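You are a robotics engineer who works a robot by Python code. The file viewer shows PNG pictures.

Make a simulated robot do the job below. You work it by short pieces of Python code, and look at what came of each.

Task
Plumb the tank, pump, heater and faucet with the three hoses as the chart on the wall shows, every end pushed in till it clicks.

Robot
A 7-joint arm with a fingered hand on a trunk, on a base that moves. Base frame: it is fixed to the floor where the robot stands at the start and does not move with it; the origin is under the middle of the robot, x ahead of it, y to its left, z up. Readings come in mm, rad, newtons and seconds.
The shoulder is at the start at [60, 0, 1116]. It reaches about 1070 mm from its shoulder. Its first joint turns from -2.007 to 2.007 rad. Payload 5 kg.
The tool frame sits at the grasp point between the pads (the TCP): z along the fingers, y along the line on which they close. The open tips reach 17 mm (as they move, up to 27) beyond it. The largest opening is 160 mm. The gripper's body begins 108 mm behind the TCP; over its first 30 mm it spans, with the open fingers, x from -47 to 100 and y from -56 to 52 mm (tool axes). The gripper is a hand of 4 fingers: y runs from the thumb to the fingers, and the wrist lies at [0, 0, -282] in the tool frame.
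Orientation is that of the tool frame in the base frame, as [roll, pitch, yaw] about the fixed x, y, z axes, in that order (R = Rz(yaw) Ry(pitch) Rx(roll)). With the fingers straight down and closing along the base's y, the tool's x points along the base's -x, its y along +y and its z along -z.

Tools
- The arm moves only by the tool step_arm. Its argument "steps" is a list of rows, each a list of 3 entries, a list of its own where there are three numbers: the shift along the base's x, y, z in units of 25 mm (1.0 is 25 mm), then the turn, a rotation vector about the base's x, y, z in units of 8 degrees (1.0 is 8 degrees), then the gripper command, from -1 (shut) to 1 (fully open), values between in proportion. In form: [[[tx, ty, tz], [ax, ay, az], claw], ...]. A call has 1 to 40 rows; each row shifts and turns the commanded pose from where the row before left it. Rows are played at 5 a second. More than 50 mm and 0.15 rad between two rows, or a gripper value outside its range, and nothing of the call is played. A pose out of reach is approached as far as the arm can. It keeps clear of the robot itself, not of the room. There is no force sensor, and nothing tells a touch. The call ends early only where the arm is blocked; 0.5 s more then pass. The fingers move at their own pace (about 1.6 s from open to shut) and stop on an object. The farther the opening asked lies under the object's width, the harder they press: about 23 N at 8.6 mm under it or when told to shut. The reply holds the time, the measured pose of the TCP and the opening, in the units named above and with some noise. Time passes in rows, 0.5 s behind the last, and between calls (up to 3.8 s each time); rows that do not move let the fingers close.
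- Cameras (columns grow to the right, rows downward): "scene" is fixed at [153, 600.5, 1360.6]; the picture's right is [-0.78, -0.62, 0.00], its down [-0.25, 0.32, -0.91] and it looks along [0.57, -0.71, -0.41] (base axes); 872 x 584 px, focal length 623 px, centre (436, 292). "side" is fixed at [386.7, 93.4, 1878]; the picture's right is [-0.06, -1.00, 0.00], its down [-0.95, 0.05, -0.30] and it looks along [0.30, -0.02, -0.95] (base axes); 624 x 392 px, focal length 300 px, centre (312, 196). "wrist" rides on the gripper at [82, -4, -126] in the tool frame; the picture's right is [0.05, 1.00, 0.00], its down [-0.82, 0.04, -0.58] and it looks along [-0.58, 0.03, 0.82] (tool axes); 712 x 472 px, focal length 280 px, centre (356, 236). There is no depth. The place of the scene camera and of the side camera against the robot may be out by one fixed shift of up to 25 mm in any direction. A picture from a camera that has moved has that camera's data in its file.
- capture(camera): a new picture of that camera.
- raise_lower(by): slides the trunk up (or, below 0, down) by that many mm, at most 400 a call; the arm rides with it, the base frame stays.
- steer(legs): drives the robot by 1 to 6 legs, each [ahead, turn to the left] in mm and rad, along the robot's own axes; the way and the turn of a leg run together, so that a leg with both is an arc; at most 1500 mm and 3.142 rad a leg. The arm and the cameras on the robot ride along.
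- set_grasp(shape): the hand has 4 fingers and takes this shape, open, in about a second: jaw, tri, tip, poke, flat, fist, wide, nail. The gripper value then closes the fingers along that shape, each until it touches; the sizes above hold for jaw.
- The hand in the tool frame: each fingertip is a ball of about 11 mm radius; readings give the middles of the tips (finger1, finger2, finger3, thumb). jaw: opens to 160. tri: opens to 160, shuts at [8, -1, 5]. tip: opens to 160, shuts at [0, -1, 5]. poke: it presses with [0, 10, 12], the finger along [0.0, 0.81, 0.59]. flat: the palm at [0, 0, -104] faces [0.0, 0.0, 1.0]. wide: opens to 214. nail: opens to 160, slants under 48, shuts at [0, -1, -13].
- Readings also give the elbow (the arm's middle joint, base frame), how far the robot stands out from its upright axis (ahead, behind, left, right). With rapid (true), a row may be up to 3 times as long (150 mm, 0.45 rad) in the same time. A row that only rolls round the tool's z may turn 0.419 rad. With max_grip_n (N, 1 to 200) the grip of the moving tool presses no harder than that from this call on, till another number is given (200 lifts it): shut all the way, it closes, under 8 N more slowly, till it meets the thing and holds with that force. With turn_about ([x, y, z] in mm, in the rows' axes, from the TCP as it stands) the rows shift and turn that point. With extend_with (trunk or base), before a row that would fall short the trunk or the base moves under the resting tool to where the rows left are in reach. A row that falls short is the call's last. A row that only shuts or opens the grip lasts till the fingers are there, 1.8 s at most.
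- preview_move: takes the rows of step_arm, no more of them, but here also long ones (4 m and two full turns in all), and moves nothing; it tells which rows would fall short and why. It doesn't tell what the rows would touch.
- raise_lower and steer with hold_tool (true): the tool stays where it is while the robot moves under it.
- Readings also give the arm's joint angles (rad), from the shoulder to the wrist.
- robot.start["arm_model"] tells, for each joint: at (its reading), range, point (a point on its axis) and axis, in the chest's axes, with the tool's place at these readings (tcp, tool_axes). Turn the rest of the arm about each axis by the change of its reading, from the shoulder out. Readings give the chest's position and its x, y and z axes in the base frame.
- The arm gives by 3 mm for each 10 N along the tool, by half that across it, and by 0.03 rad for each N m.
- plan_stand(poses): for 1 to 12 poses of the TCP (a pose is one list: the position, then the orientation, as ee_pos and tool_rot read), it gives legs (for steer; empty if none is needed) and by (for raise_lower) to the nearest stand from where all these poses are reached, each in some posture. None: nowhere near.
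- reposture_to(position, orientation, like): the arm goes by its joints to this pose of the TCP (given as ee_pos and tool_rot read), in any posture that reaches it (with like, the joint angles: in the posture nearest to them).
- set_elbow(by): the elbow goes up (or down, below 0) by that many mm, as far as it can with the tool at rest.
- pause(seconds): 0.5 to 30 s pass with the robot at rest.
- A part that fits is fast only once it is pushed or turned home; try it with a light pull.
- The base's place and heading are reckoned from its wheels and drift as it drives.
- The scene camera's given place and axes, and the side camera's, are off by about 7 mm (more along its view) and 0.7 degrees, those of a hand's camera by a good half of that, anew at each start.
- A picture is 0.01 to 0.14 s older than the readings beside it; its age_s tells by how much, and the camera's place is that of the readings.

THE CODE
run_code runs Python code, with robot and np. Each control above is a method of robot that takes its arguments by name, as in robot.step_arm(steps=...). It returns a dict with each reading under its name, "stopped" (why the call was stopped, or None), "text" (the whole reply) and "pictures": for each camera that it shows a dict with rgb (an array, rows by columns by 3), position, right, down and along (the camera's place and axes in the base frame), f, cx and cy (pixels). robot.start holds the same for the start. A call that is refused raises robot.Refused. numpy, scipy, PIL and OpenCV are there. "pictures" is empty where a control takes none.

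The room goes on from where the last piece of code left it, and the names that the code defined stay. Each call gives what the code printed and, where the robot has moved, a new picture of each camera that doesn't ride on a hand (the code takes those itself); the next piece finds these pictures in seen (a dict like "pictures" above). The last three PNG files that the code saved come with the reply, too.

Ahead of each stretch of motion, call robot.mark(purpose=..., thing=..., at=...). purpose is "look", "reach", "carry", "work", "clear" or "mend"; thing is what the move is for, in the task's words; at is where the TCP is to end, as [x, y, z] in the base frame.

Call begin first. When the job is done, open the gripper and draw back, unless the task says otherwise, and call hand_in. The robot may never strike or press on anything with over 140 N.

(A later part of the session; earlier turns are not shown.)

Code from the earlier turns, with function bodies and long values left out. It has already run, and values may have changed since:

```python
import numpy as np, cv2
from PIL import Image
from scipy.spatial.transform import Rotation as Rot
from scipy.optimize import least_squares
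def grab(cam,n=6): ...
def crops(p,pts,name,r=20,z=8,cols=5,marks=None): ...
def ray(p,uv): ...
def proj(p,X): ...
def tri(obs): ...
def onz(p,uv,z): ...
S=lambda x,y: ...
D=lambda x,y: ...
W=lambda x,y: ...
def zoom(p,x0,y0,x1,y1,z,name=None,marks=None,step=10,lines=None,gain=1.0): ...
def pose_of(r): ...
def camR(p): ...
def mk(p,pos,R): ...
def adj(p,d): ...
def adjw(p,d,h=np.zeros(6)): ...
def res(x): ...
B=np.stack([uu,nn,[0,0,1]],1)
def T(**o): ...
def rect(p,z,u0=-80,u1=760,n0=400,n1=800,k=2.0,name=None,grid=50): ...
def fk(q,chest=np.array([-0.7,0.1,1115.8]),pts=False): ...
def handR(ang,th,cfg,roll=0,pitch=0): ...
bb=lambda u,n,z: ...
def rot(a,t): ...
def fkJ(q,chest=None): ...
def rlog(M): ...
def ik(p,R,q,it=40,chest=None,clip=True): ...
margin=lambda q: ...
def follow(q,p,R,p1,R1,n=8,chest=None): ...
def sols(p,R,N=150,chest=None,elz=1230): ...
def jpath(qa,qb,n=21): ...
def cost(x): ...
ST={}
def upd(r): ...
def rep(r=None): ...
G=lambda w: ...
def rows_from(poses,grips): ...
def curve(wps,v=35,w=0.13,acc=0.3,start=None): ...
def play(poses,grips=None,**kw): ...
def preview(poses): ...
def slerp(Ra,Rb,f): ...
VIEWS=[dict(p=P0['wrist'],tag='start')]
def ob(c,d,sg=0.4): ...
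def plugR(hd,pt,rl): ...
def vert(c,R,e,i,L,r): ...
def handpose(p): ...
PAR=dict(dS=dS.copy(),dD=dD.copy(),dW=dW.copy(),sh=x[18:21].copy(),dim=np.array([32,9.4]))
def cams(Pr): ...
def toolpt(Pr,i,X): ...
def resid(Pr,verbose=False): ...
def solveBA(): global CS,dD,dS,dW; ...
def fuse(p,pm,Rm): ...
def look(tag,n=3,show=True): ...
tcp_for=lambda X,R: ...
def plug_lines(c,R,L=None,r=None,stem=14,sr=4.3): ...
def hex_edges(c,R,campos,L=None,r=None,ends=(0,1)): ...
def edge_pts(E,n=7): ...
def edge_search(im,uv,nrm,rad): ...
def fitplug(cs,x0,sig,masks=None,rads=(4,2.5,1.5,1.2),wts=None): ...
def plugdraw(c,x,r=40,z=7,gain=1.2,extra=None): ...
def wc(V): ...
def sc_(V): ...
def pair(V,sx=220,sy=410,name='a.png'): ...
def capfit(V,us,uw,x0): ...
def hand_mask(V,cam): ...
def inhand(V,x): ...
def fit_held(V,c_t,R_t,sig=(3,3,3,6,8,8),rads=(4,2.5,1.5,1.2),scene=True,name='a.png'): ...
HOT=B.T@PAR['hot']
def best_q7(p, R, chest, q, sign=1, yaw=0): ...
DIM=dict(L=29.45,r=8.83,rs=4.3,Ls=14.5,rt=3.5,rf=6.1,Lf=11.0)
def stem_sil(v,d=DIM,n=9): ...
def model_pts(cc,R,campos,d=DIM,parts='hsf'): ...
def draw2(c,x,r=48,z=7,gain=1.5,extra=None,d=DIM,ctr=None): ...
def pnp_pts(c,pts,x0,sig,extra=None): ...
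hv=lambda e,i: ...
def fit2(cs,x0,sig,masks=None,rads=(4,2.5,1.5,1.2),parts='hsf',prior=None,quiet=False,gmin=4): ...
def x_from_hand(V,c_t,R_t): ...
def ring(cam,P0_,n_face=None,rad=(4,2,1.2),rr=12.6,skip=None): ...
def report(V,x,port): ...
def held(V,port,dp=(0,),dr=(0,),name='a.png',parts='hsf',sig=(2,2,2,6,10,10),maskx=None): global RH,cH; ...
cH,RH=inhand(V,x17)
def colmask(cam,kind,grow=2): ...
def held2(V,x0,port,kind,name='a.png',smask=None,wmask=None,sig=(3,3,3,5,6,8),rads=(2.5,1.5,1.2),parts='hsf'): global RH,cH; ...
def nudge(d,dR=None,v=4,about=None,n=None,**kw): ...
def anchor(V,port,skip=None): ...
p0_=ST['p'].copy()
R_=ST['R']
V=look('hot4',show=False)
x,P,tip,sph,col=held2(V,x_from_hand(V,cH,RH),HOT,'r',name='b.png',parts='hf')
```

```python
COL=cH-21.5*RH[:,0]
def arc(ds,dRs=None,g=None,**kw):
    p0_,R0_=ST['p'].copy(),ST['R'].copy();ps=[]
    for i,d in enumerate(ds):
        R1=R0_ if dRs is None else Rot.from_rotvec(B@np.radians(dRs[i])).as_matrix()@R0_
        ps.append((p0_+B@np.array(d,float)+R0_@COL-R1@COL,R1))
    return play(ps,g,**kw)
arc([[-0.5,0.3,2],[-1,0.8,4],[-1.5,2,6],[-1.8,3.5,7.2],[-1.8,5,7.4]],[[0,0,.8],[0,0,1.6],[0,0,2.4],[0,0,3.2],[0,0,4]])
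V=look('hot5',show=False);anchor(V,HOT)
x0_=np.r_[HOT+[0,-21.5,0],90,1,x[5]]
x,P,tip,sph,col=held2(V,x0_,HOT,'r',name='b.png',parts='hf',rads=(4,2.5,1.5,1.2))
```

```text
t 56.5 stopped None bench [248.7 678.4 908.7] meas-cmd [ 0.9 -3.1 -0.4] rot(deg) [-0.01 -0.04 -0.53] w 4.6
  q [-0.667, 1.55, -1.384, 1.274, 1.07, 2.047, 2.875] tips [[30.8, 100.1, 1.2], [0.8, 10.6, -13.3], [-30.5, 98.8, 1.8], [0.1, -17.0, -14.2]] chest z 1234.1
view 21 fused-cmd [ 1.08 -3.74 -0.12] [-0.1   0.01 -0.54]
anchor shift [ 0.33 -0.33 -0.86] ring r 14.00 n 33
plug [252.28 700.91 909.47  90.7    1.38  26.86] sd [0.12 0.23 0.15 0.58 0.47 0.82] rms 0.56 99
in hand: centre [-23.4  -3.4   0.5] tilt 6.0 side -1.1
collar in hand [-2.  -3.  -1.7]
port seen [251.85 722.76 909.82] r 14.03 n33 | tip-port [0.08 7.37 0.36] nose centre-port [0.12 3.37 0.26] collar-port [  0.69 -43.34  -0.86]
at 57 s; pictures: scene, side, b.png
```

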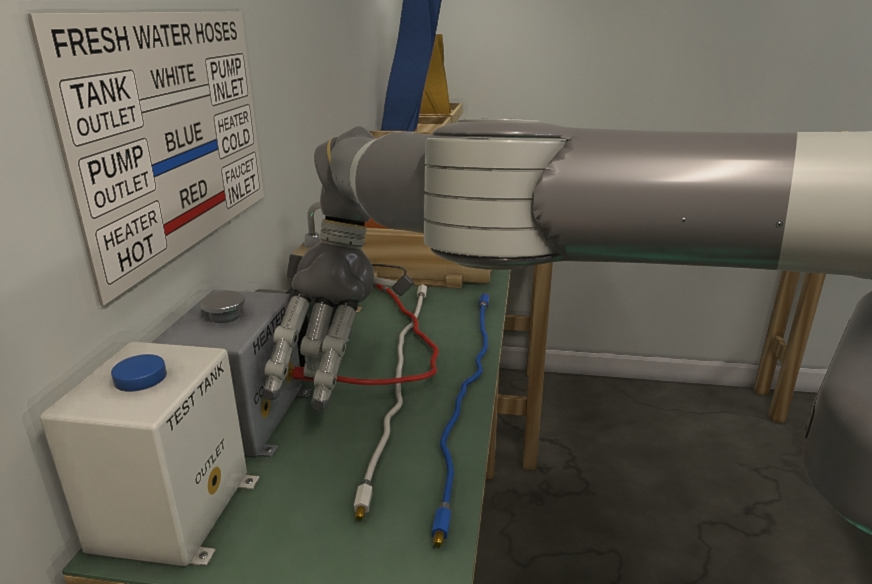

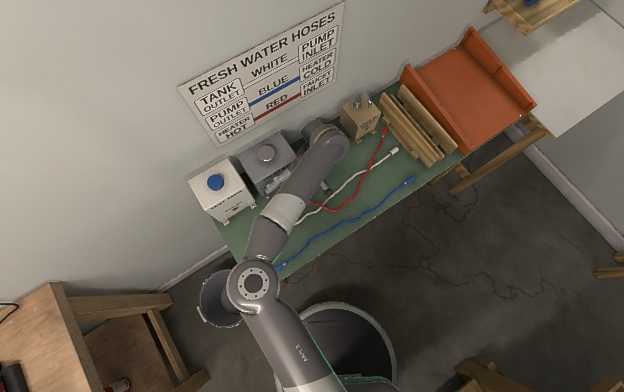

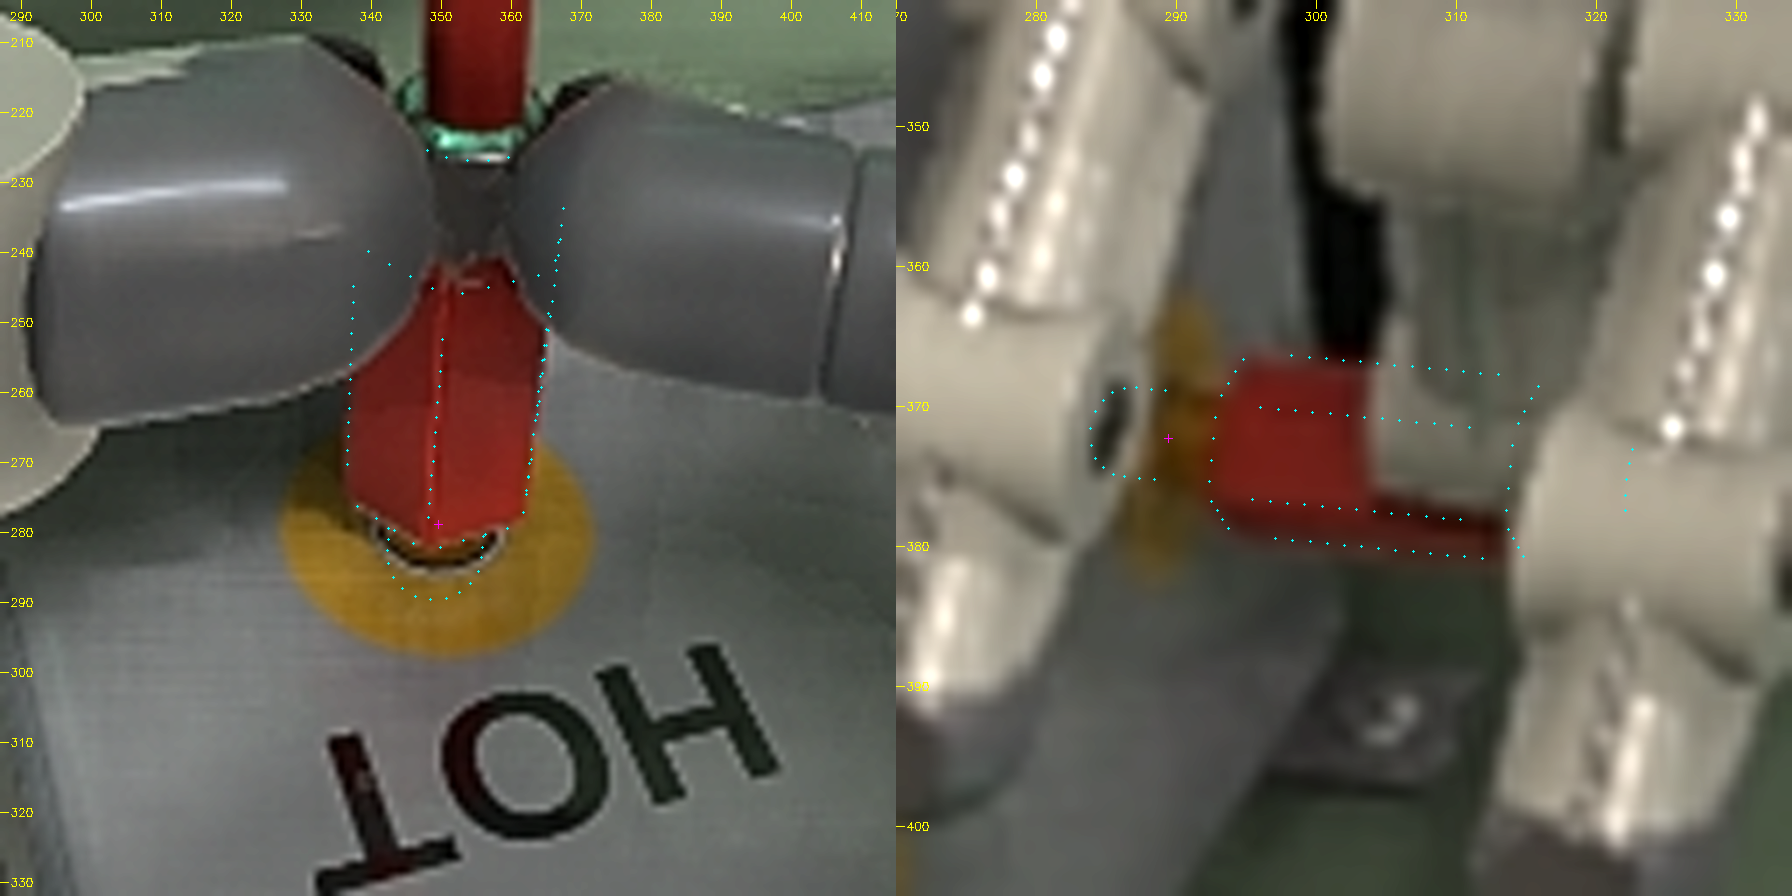

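```python
t,R=handpose(V['p']);s_=sc_(V)
cor=[tri([(CS['scene'],S(815,345)),(CS['side'],D(638,488))])[0],tri([(CS['scene'],S(657,522)),(CS['side'],D(428,612))])[0]]
print([B.T@c for c in cor])
hb=np.array([[291,722.8,1008.5],[270,722.8,1008.5],[250,722.8,1008.5],[230,722.8,1008.5],[210,722.8,1008.5],[190,722.8,1008.5]])
print('heater top edge in tool frame',(hb@B.T-t)@R)
print('spare tip',B.T@(t+R@ST['ft'][2]))
zoom(s_,240,220,420,420,6,'a.png',gain=1.6,marks=proj(s_,hb@B.T))
V1=VIEWS[11];t1,R1=handpose(V1['p']);s1=sc_(V1)
g=[t1+R1@np.array([-47,y,z]) for y in(-40,-20,0,20,40) for z in(-104,-120,-140)]
zoom(s1,220,320,380,450,8,'b.png',gain=1.6,marks=proj(s1,g))
zoom(V['p'],0,0,712,472,2,'w.png',step=50,gain=1.4)
```

```text
[array([ 290.051,  723.89 , 1007.595]), array([ 137.253,  727.775, 1003.392])]
heater top edge in tool frame [[ -58.093   -6.714 -102.276]
 [ -57.985   13.     -95.04 ]
 [ -57.882   31.775  -88.149]
 [ -57.78    50.55   -81.258]
 [ -57.677   69.325  -74.367]
 [ -57.574   88.1    -67.476]]
spare tip [155.947 704.045 944.194]
at 57 s; pictures: a.png, b.png, w.png
```

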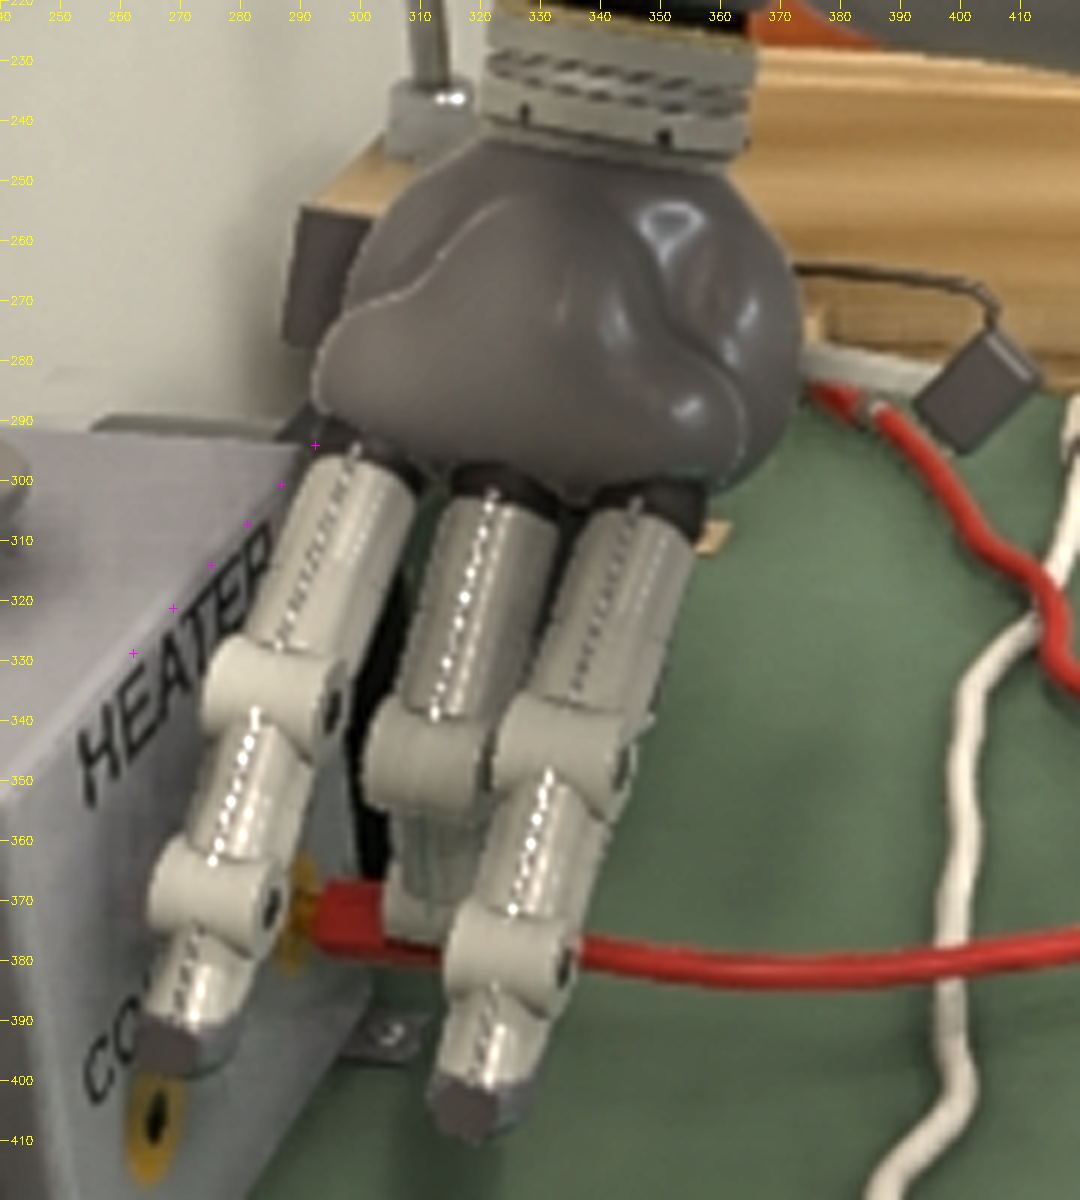

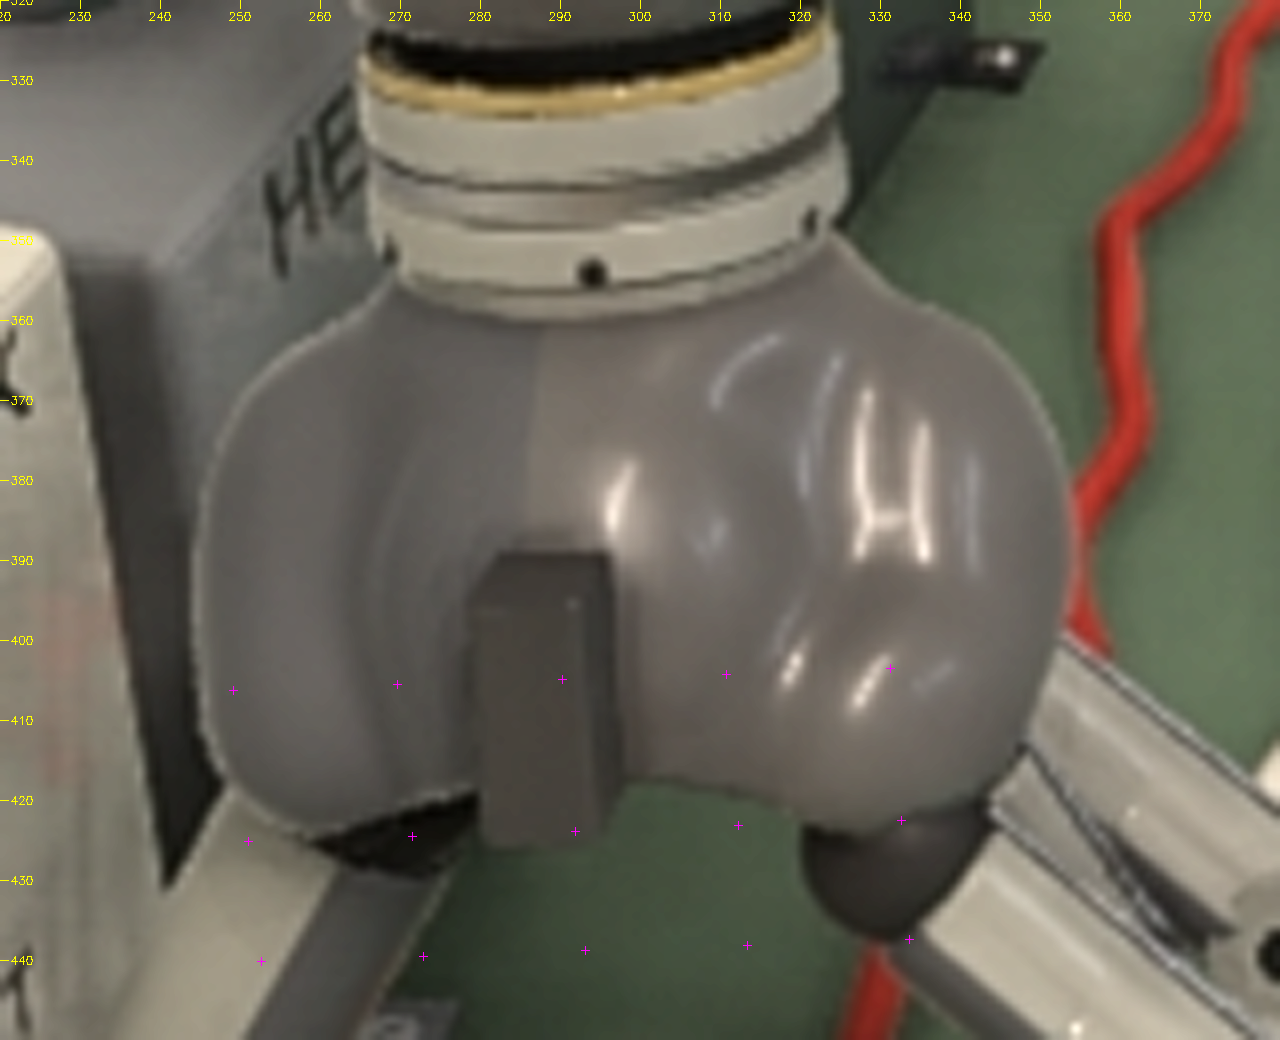

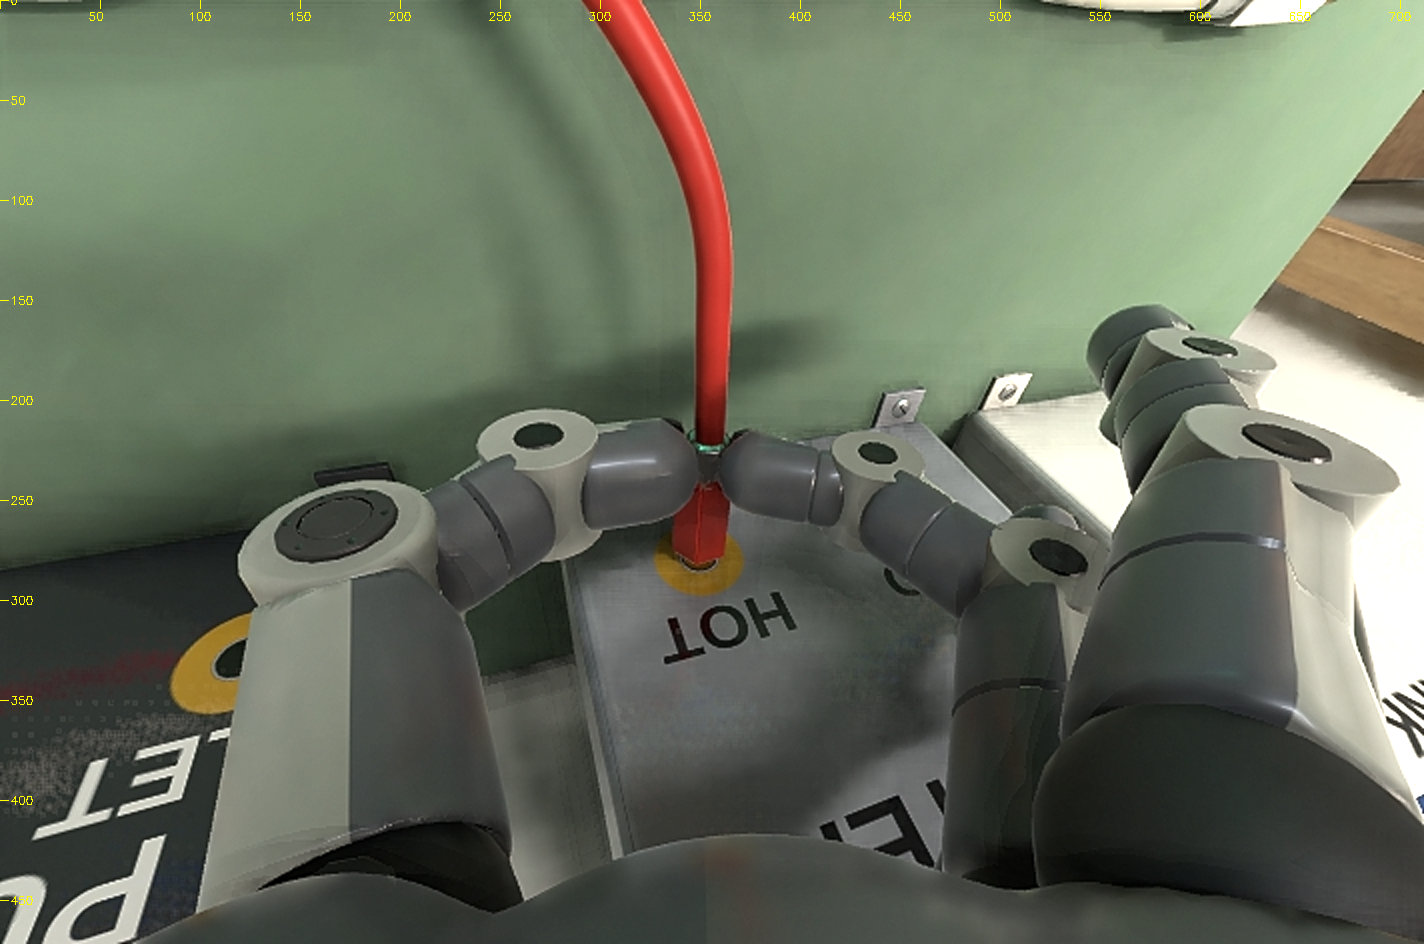

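```python
arc([[0,1.5,0.1],[-0.2,4,0.2],[-0.3,6.5,0.3],[-0.4,9,0.4],[-0.4,10.5,0.4]],[[0,0,.2],[0,0,.5],[0,0,.8],[0,0,1.1],[0,0,1.3]],max_grip_n=10)
V=look('hot6',show=False);anchor(V,HOT)
x0_=np.r_[HOT+[0,-15.5,0],90,0,x[5]]
x,P,tip,sph,col=held2(V,x0_,HOT,'r',name='b.png',parts='hf',rads=(4,2.5,1.5,1.2))
```

```text
t 57.9 stopped None bench [251.  686.  908.4] meas-cmd [ 3.7 -6.  -1.1] rot(deg) [-0.47  0.18 -0.54] w 1.8
  q [-0.641, 1.55, -1.381, 1.216, 1.058, 2.053, 2.882] tips [[29.5, 93.3, 5.3], [-0.3, 10.8, -11.4], [-29.9, 95.3, 4.6], [0.4, -16.8, -12.7]] chest z 1234.0
view 22 fused-cmd [ 4.17 -6.97 -1.84] [-0.43  0.17 -0.58]
anchor shift [-0.68 -0.06  0.72] ring r 13.94 n 31
plug [252.85 707.49 909.19  93.12   1.58  17.85] sd [0.15 0.17 0.14 0.74 0.51 1.37] rms 0.59 91
in hand: centre [-22.4  -2.9   1. ] tilt 5.9 side 0.1
collar in hand [-1.1 -2.9 -1.2]
port seen [251.85 722.76 909.82] r 13.95 n31 | tip-port [-0.59 13.9   0.18] nose centre-port [-0.37  9.91  0.07] collar-port [  2.17 -36.73  -1.22]
at 58 s; pictures: scene, side, b.png
```

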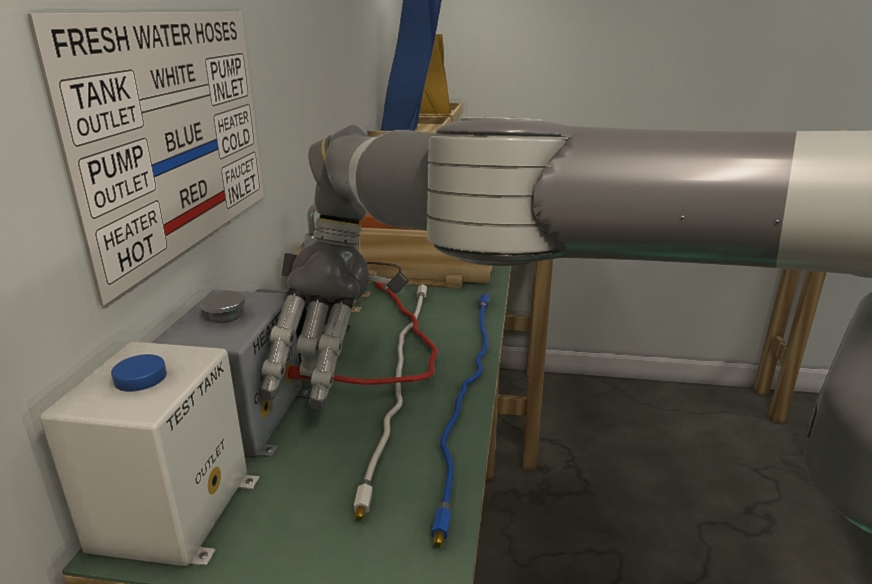

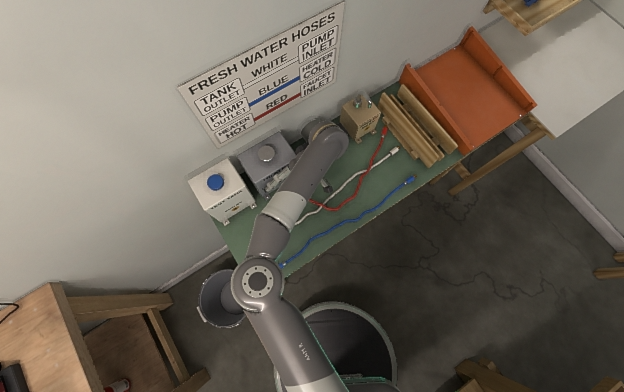

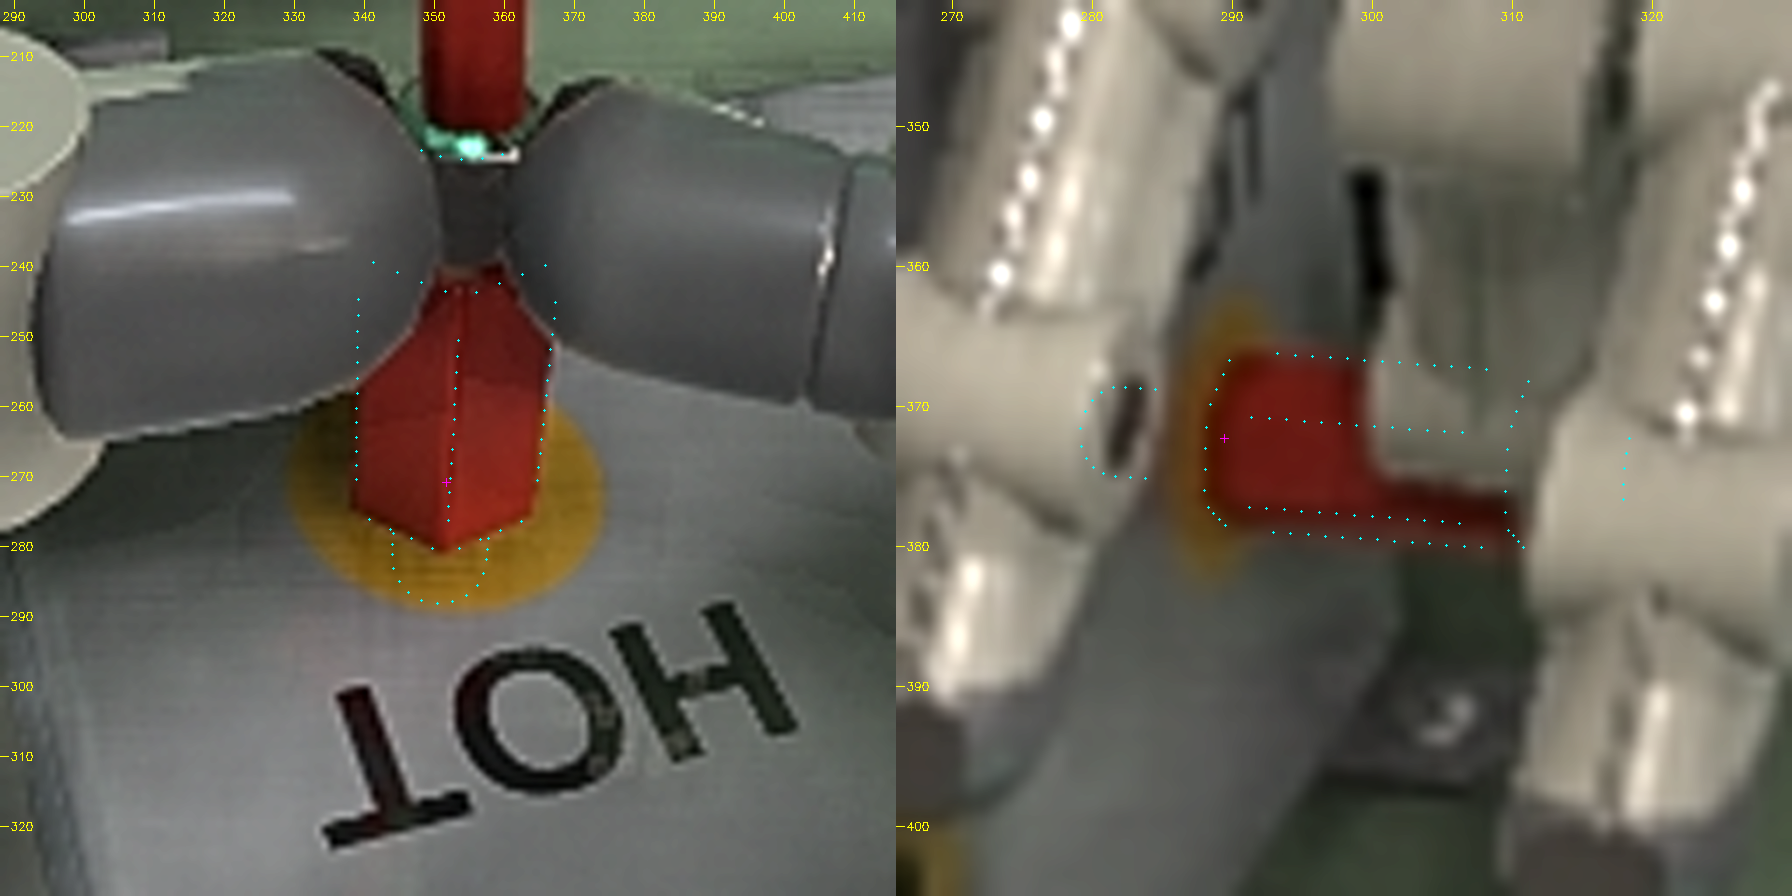

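```python
def seated(V,port,kind,rl,name='b.png'):
    anchor(V,port)
    x,*_=held2(V,np.r_[port+[0,-15.2,0],90,0,rl],port,kind,name=name,parts='hf',rads=(3,2,1.5,1.2))
    print('GAP %.2f'%(port[1]-(x[1]+DIM['L']/2*np.sin(np.radians(x[3]))*np.cos(np.radians(x[4])))));return x
arc([[-1.5,1.0,0.5],[-2.5,2.0,0.8]])
V=look('hot7',show=False);x=seated(V,HOT,'r',x[5],'a.png')
arc([[1,-4,-0.3],[2.5,-8,-0.7],[3.5,-11,-1],[4,-13,-1]])
V=look('hot8',show=False);x=seated(V,HOT,'r',x[5],'b.png')
```

```text
t 58.5 stopped None bench [250.6 686.1 908.8] meas-cmd [ 5.8 -7.9 -1.5] rot(deg) [-0.52 -0.05 -0.97] w 1.8
  q [-0.644, 1.552, -1.382, 1.218, 1.059, 2.049, 2.894] tips [[29.5, 93.3, 5.3], [-0.3, 10.8, -11.4], [-29.9, 95.3, 4.6], [0.4, -16.8, -12.7]] chest z 1233.9
view 23 fused-cmd [ 5.59 -8.53 -1.53] [-0.52  0.03 -0.97]
anchor shift [ 0.07 -0.45  0.  ] ring r 13.88 n 30
plug [253.   707.55 910.15  94.32  -3.39  18.53] sd [0.13 0.19 0.16 0.66 0.86 1.26] rms 0.53 89
in hand: centre [-22.5  -3.    0.4] tilt 11.0 side -0.1
collar in hand [-1.4 -3.  -3.8]
port seen [251.85 722.76 909.82] r 13.93 n30 | tip-port [-1.05 13.89 -1.39] nose centre-port [-0.75  9.9  -1.16] collar-port [  2.76 -36.61   1.6 ]
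GAP 0.55
t 59.8 stopped None bench [249.8 680.1 911.1] meas-cmd [ 0.9 -0.9  1.8] rot(deg) [ 0.22  0.2  -0.19] w 0.0
  q [-0.653, 1.539, -1.374, 1.253, 1.054, 2.047, 2.855] tips [[30.5, 95.3, 4.0], [0.6, 6.7, -12.6], [-29.9, 95.3, 4.6], [-0.4, -12.4, -15.3]] chest z 1233.1
view 24 fused-cmd [ 1.12 -0.83  1.54] [ 0.16  0.21 -0.22]
anchor shift [-0.65 -0.83 -0.86] ring r 13.92 n 31
plug [252.03 707.15 909.12  91.16   1.09  16.03] sd [0.12 0.24 0.13 0.71 1.03 1.05] rms 0.5 93
in hand: centre [-27.4  -4.7   3.1] tilt 6.1 side -2.4
collar in hand [-6.  -3.8  0.8]
port seen [251.85 722.76 909.81] r 14.01 n31 | tip-port [-0.41 13.6  -0.14] nose centre-port [-0.33  9.6  -0.21] collar-port [  0.61 -37.1   -1.1 ]
GAP 0.89
at 60 s; pictures: scene, side, a.png, b.png
```

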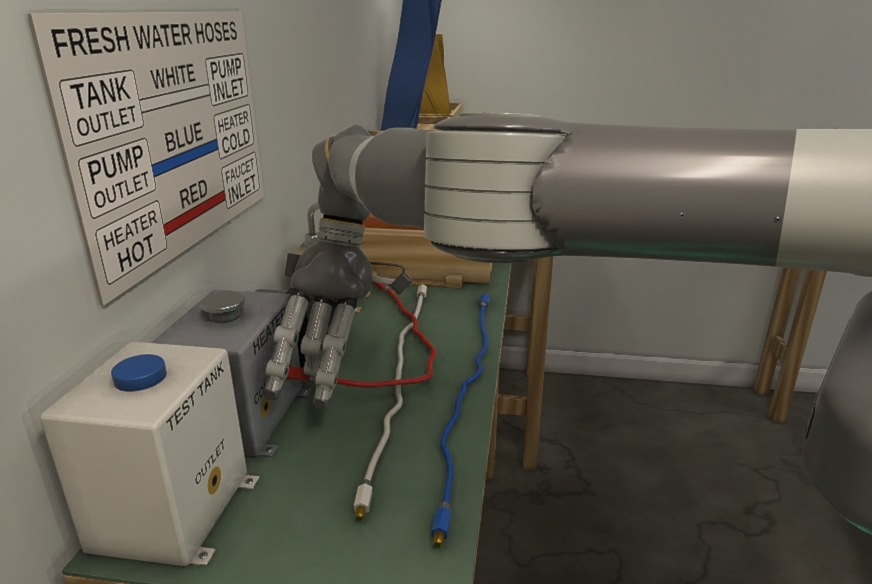

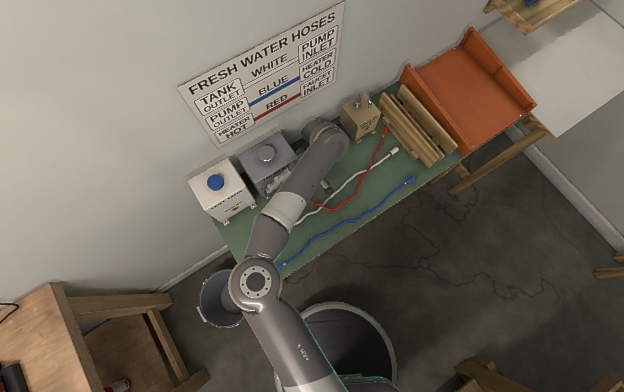

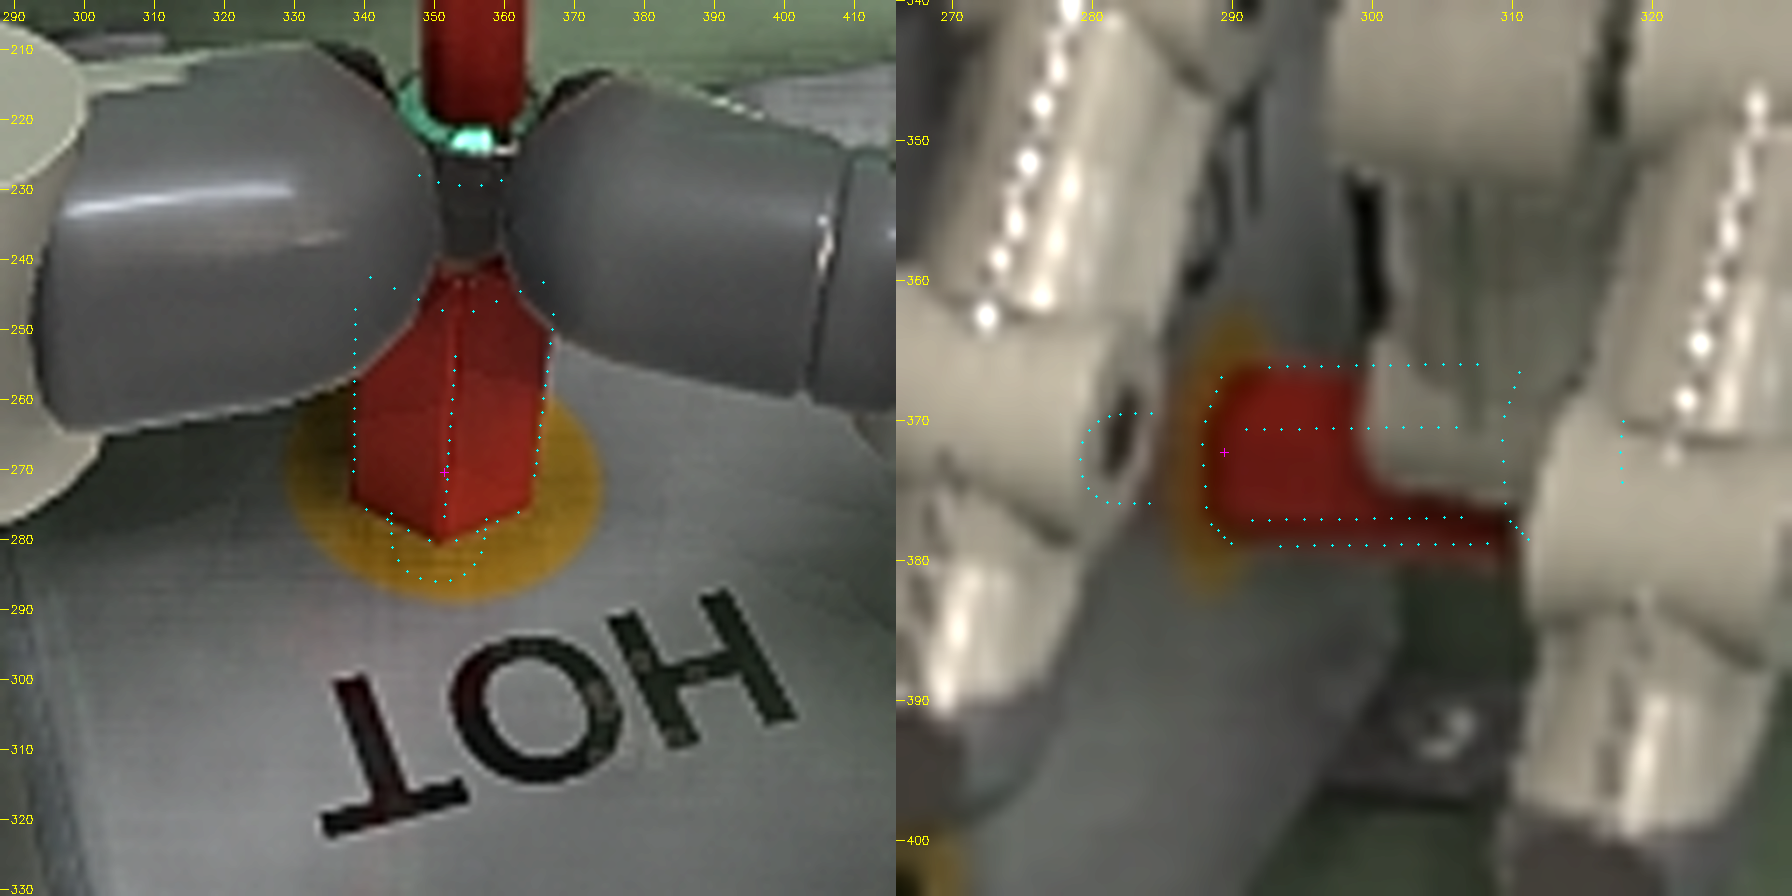

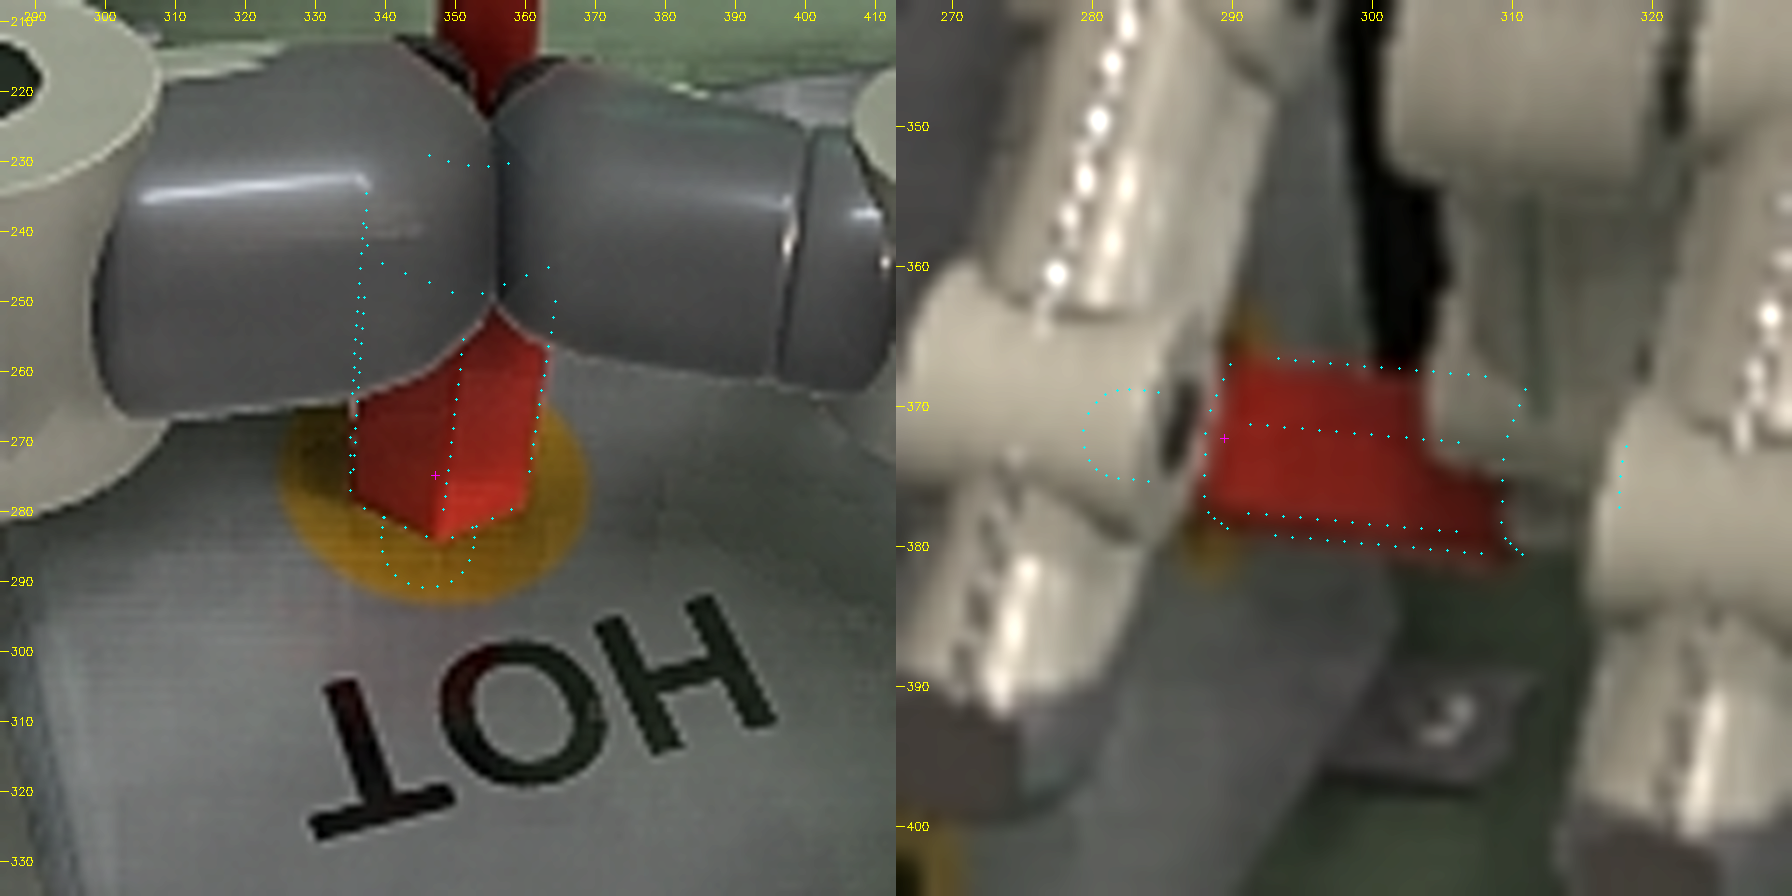

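```python
robot.mark(purpose='clear',thing='red hose, heater end',at=bb(225,520,1030).round().tolist())
p0_=ST['p'].copy();R_=ST['R']
ps=[(p0_,R_)]+curve([(p0_+B@[4,-12,26],R_),(bb(245,600,990),handR(105,15,'b',10)),(bb(215,505,1030),handR(120,25,'b',0))],v=28,w=0.1,acc=0.35)
play(ps,G(26),max_grip_n=200)
print(ST['q'])
ch=ST['chest']
Rb=handR(179.3,9,'b',1)
for tg in [bb(90,470,990),bb(95,440,1000)]:
  for like in ([-0.3,0.7,-0.2,1.9,-2.0,-1.0,-0.3],[0.0,0.7,0.2,1.9,-2.3,-1.0,-0.1]):
    for Rt in (Rb,handR(150,25,'b',0)):
        qA,e=ik(tg,Rt,like,chest=ch);CH=ch.copy()
        dev,L,nm,zm,P_=jpath(ST['q'],qA,11);print(qA.round(2),'dev %.0f len %.0f max n %.0f min z %.0f'%(dev,L,nm,zm),P_[::2].round().astype(int).tolist())
Ss=grab('scene',6);zoom(Ss,240,330,380,430,9,'a.png',gain=1.5)
```

```text
t 63.3 stopped None bench [ 215.1  503.8 1028.8] meas-cmd [ 0.1 -1.2 -1.2] rot(deg) [-0.06  0.3  -0.11] w 25.3
  q [-1.023, 1.127, -1.485, 2.183, 1.037, 1.82, 1.937] tips [[29.6, 125.3, -15.5], [0.1, 23.3, -11.9], [-29.9, 124.2, -14.7], [0.0, -24.8, -13.9]] chest z 1232.6
[-1.023  1.127 -1.485  2.183  1.037  1.82   1.937]
[-0.62  0.42 -0.38  2.16 -2.45 -0.81 -0.42] dev 293 len 975 max n 638 min z 934 [[215, 504, 1031], [268, 288, 989], [398, 276, 1026], [410, 454, 1005], [229, 564, 974], [90, 470, 990]]
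[-0.32  0.39 -0.25  2.29 -1.99 -0.77 -0.53] dev 320 len 921 max n 574 min z 917 [[215, 504, 1031], [260, 286, 972], [367, 226, 986], [413, 354, 963], [280, 499, 950], [90, 470, 990]]
[-0.24  0.4   0.05  2.16 -2.73 -0.75 -0.21] dev 311 len 1001 max n 629 min z 913 [[215, 504, 1031], [258, 264, 974], [388, 249, 989], [390, 439, 949], [199, 555, 946], [90, 470, 990]]
[ 0.09  0.39  0.2   2.29 -2.25 -0.64 -0.39] dev 346 len 947 max n 566 min z 894 [[215, 504, 1031], [244, 262, 956], [342, 192, 953], [385, 327, 912], [255, 488, 924], [90, 470, 990]]
[-0.61  0.35 -0.4   2.24 -2.48 -0.8  -0.44] dev 302 len 966 max n 613 min z 937 [[215, 504, 1031], [264, 281, 991], [392, 259, 1029], [409, 429, 1010], [232, 537, 982], [95, 440, 1000]]
[-0.3   0.32 -0.27  2.36 -2.01 -0.78 -0.55] dev 330 len 914 max n 561 min z 921 [[215, 504, 1031], [258, 280, 974], [363, 212, 990], [411, 332, 968], [282, 473, 959], [95, 440, 1000]]
[-0.2   0.32  0.06  2.24 -2.73 -0.75 -0.24] dev 321 len 992 max n 606 min z 914 [[215, 504, 1031], [254, 258, 974], [380, 232, 990], [387, 415, 953], [203, 530, 956], [95, 440, 1000]]
[ 0.14  0.32  0.2   2.36 -2.23 -0.66 -0.43] dev 348 len 937 max n 561 min z 898 [[215, 504, 1031], [242, 257, 957], [336, 180, 955], [381, 308, 918], [258, 465, 935], [95, 440, 1000]]
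at 63 s; pictures: scene, side, a.png
```

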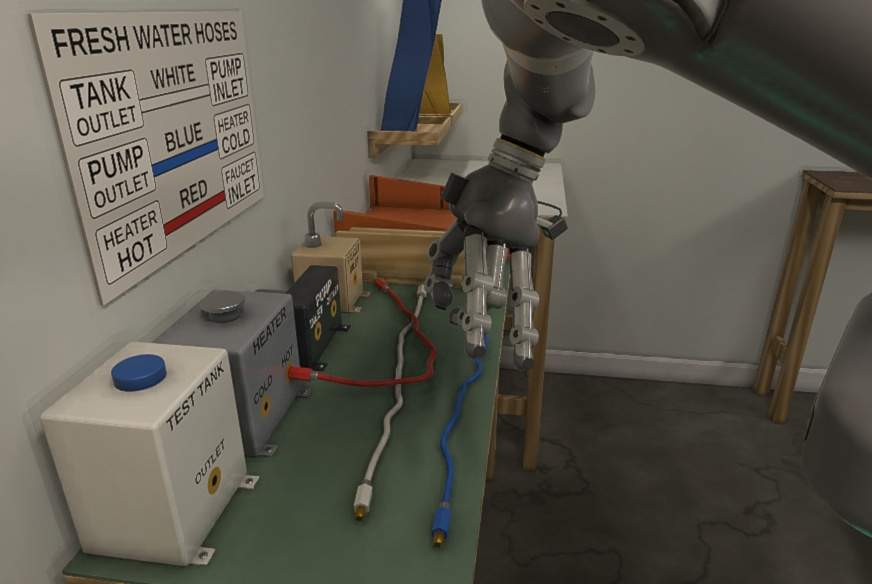

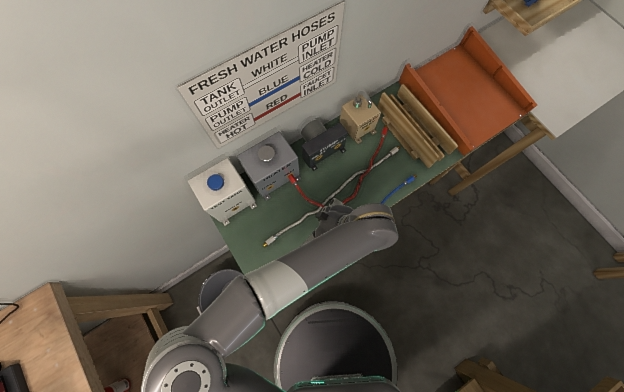

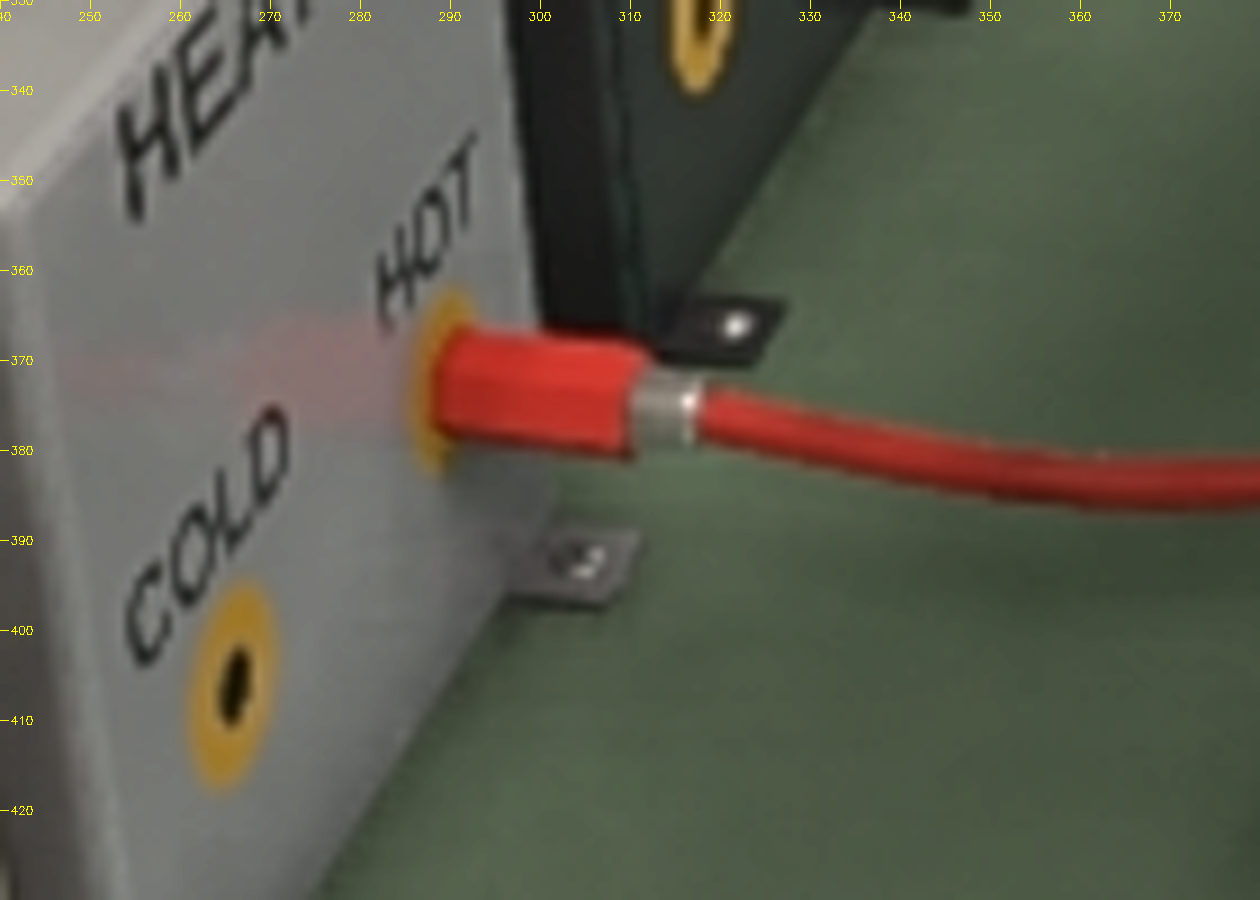

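```python
qS=ST['q'].copy()
def seg(qa,qb):
    dev,L,nm,zm,P_=jpath(qa,qb,11);return dev,L,nm,zm
pB=bb(88,478,960);qB,_=ik(pB,Rb,[-0.6,0.45,-0.4,2.1,-2.4,-0.8,-0.4],chest=ch);print(qB)
def cost(x):
    a=seg(qS,x);b=seg(x,qB)
    return np.r_[a[0]/40,b[0]/40,a[1]/150,b[1]/150,max(0,a[2]-660)/10,max(0,b[2]-660)/10,max(0,930-a[3])/10,max(0,925-b[3])/10,(x-(qS+qB)/2)*0.3,max(0,x[3]-2.35)*10]
so=least_squares(cost,np.r_[-0.5,0.45,-0.4,2.1,0.3,0.3,2.0]);qM=so.x
print(qM.round(2),np.round(seg(qS,qM)),np.round(seg(qM,qB)))
print(jpath(qS,qM,6)[4].round(),jpath(qM,qB,7)[4].round())
pM,RM=fkJ(qM,ch)[:2];print((B.T@RM).T)
```

```text
[-0.605  0.501 -0.359  2.145 -2.403 -0.756 -0.487]
[-1.73  0.7  -1.21  2.5   0.34  0.4   1.91] [ 43. 212. 561. 949.] [ 81. 324. 661. 921.]
[[ 215.  504. 1031.]
 [ 177.  444.  998.]
 [ 160.  392.  983.]
 [ 157.  363.  980.]
 [ 154.  364.  984.]
 [ 130.  392.  989.]] [[130. 392. 989.]
 [165. 446. 992.]
 [161. 507. 983.]
 [126. 549. 966.]
 [ 85. 556. 954.]
 [ 64. 528. 951.]
 [ 88. 478. 960.]]
[[ 0.587  0.715  0.381]
 [ 0.658 -0.695  0.291]
 [ 0.472  0.08  -0.878]]
at 63 s; pictures: none, as the robot has not moved
```

```python
lb=[-0.9,0.1,-0.8,1.5,-1.5,0.1,-1];ub=[0.2,1.2,0.2,2.35,1.5,1.0,2.8]
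so=least_squares(cost,np.r_[-0.5,0.45,-0.4,2.1,0.3,0.3,2.0],bounds=(lb,ub));qM=so.x
print(qM.round(2),np.round(seg(qS,qM)),np.round(seg(qM,qB)))
print(jpath(qS,qM,6)[4].round(),jpath(qM,qB,7)[4].round())
pM,RM=fkJ(qM,ch)[:2];print((B.T@RM).T)
```

```text
[-0.35  0.49 -0.54  2.31  1.29  0.77  2.07] [ 31. 121. 561. 940.] [104. 566. 675. 920.]
[[ 215.  504. 1031.]
 [ 227.  480.  992.]
 [ 227.  468.  966.]
 [ 222.  467.  955.]
 [ 218.  474.  960.]
 [ 220.  487.  978.]] [[220. 487. 978.]
 [245. 417. 946.]
 [306. 431. 957.]
 [311. 515. 982.]
 [230. 585. 991.]
 [124. 569. 976.]
 [ 88. 478. 960.]]
[[ 0.413 -0.768 -0.49 ]
 [-0.895 -0.443 -0.061]
 [-0.171  0.464 -0.87 ]]
at 63 s; pictures: none, as the robot has not moved
```

```python
robot.mark(purpose='reach',thing='blue hose, heater end',at=bb(74,485,859).round().tolist())
def repo(p,R,like):
    r=robot.reposture_to(position=p.tolist(),orientation=Rot.from_matrix(R).as_euler('xyz').tolist(),like=[float(v) for v in like])
    ST['p'],ST['R']=p.copy(),R.copy();upd(r);rep();return r
pM2=pM+[0,0,28];qM2,_=ik(pM2,RM,qM,chest=ch)
pB=bb(86,482,975);qB,_=ik(pB,Rb,qB,chest=ch)
print(np.round(seg(qS,qM2)),np.round(seg(qM2,qB)))
repo(pM2,RM,qM2)
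repo(pB,Rb,qB)
V=look('BLpre')
xb=fit2([wc(V),sc_(V)],np.r_[B.T@PAR['bL'][:3],179.3,0,0],[3,3,1,4,1,6],masks=[hand_mask(V,wc(V)),colmask(sc_(V),'b')])[0]
Image.fromarray(np.hstack([draw2(wc(V),xb,r=32,z=14),draw2(sc_(V),xb,r=32,z=14)])).save('a.png')
```

```text
[ 42. 119. 561. 953.] [119. 578. 689. 947.]
t 66.4 stopped None bench [ 219.6  486.5 1006.9] meas-cmd [-0.4 -0.5  0.6] rot(deg) [-0.19 -0.16 -0.05] w 25.3
  q [-0.386, 0.403, -0.576, 2.311, 1.159, 0.763, 2.199] tips [[29.6, 125.3, -15.5], [0.1, 23.3, -11.9], [-29.9, 124.2, -14.7], [0.0, -24.8, -13.9]] chest z 1231.9
t 73.2 stopped None bench [ 85.8 483.5 974.5] meas-cmd [-0.2  1.5 -0.5] rot(deg) [ 0.   -0.06  0.02] w 25.3
  q [-0.634, 0.471, -0.382, 2.133, -2.416, -0.799, -0.442] tips [[29.6, 125.3, -15.5], [0.1, 23.3, -11.9], [-29.9, 124.2, -14.7], [0.0, -24.8, -13.9]] chest z 1232.4
view 25 fused-cmd [ 0.09  1.27 -2.  ] [-0.01 -0.11  0.04]
plug [ 55.1  486.36 867.18 180.56   0.26   1.95] sd [0.13 0.08 0.16 0.29 0.42 0.93] rms 0.67 165
at 73 s; pictures: scene, side, w.png, a.png
```

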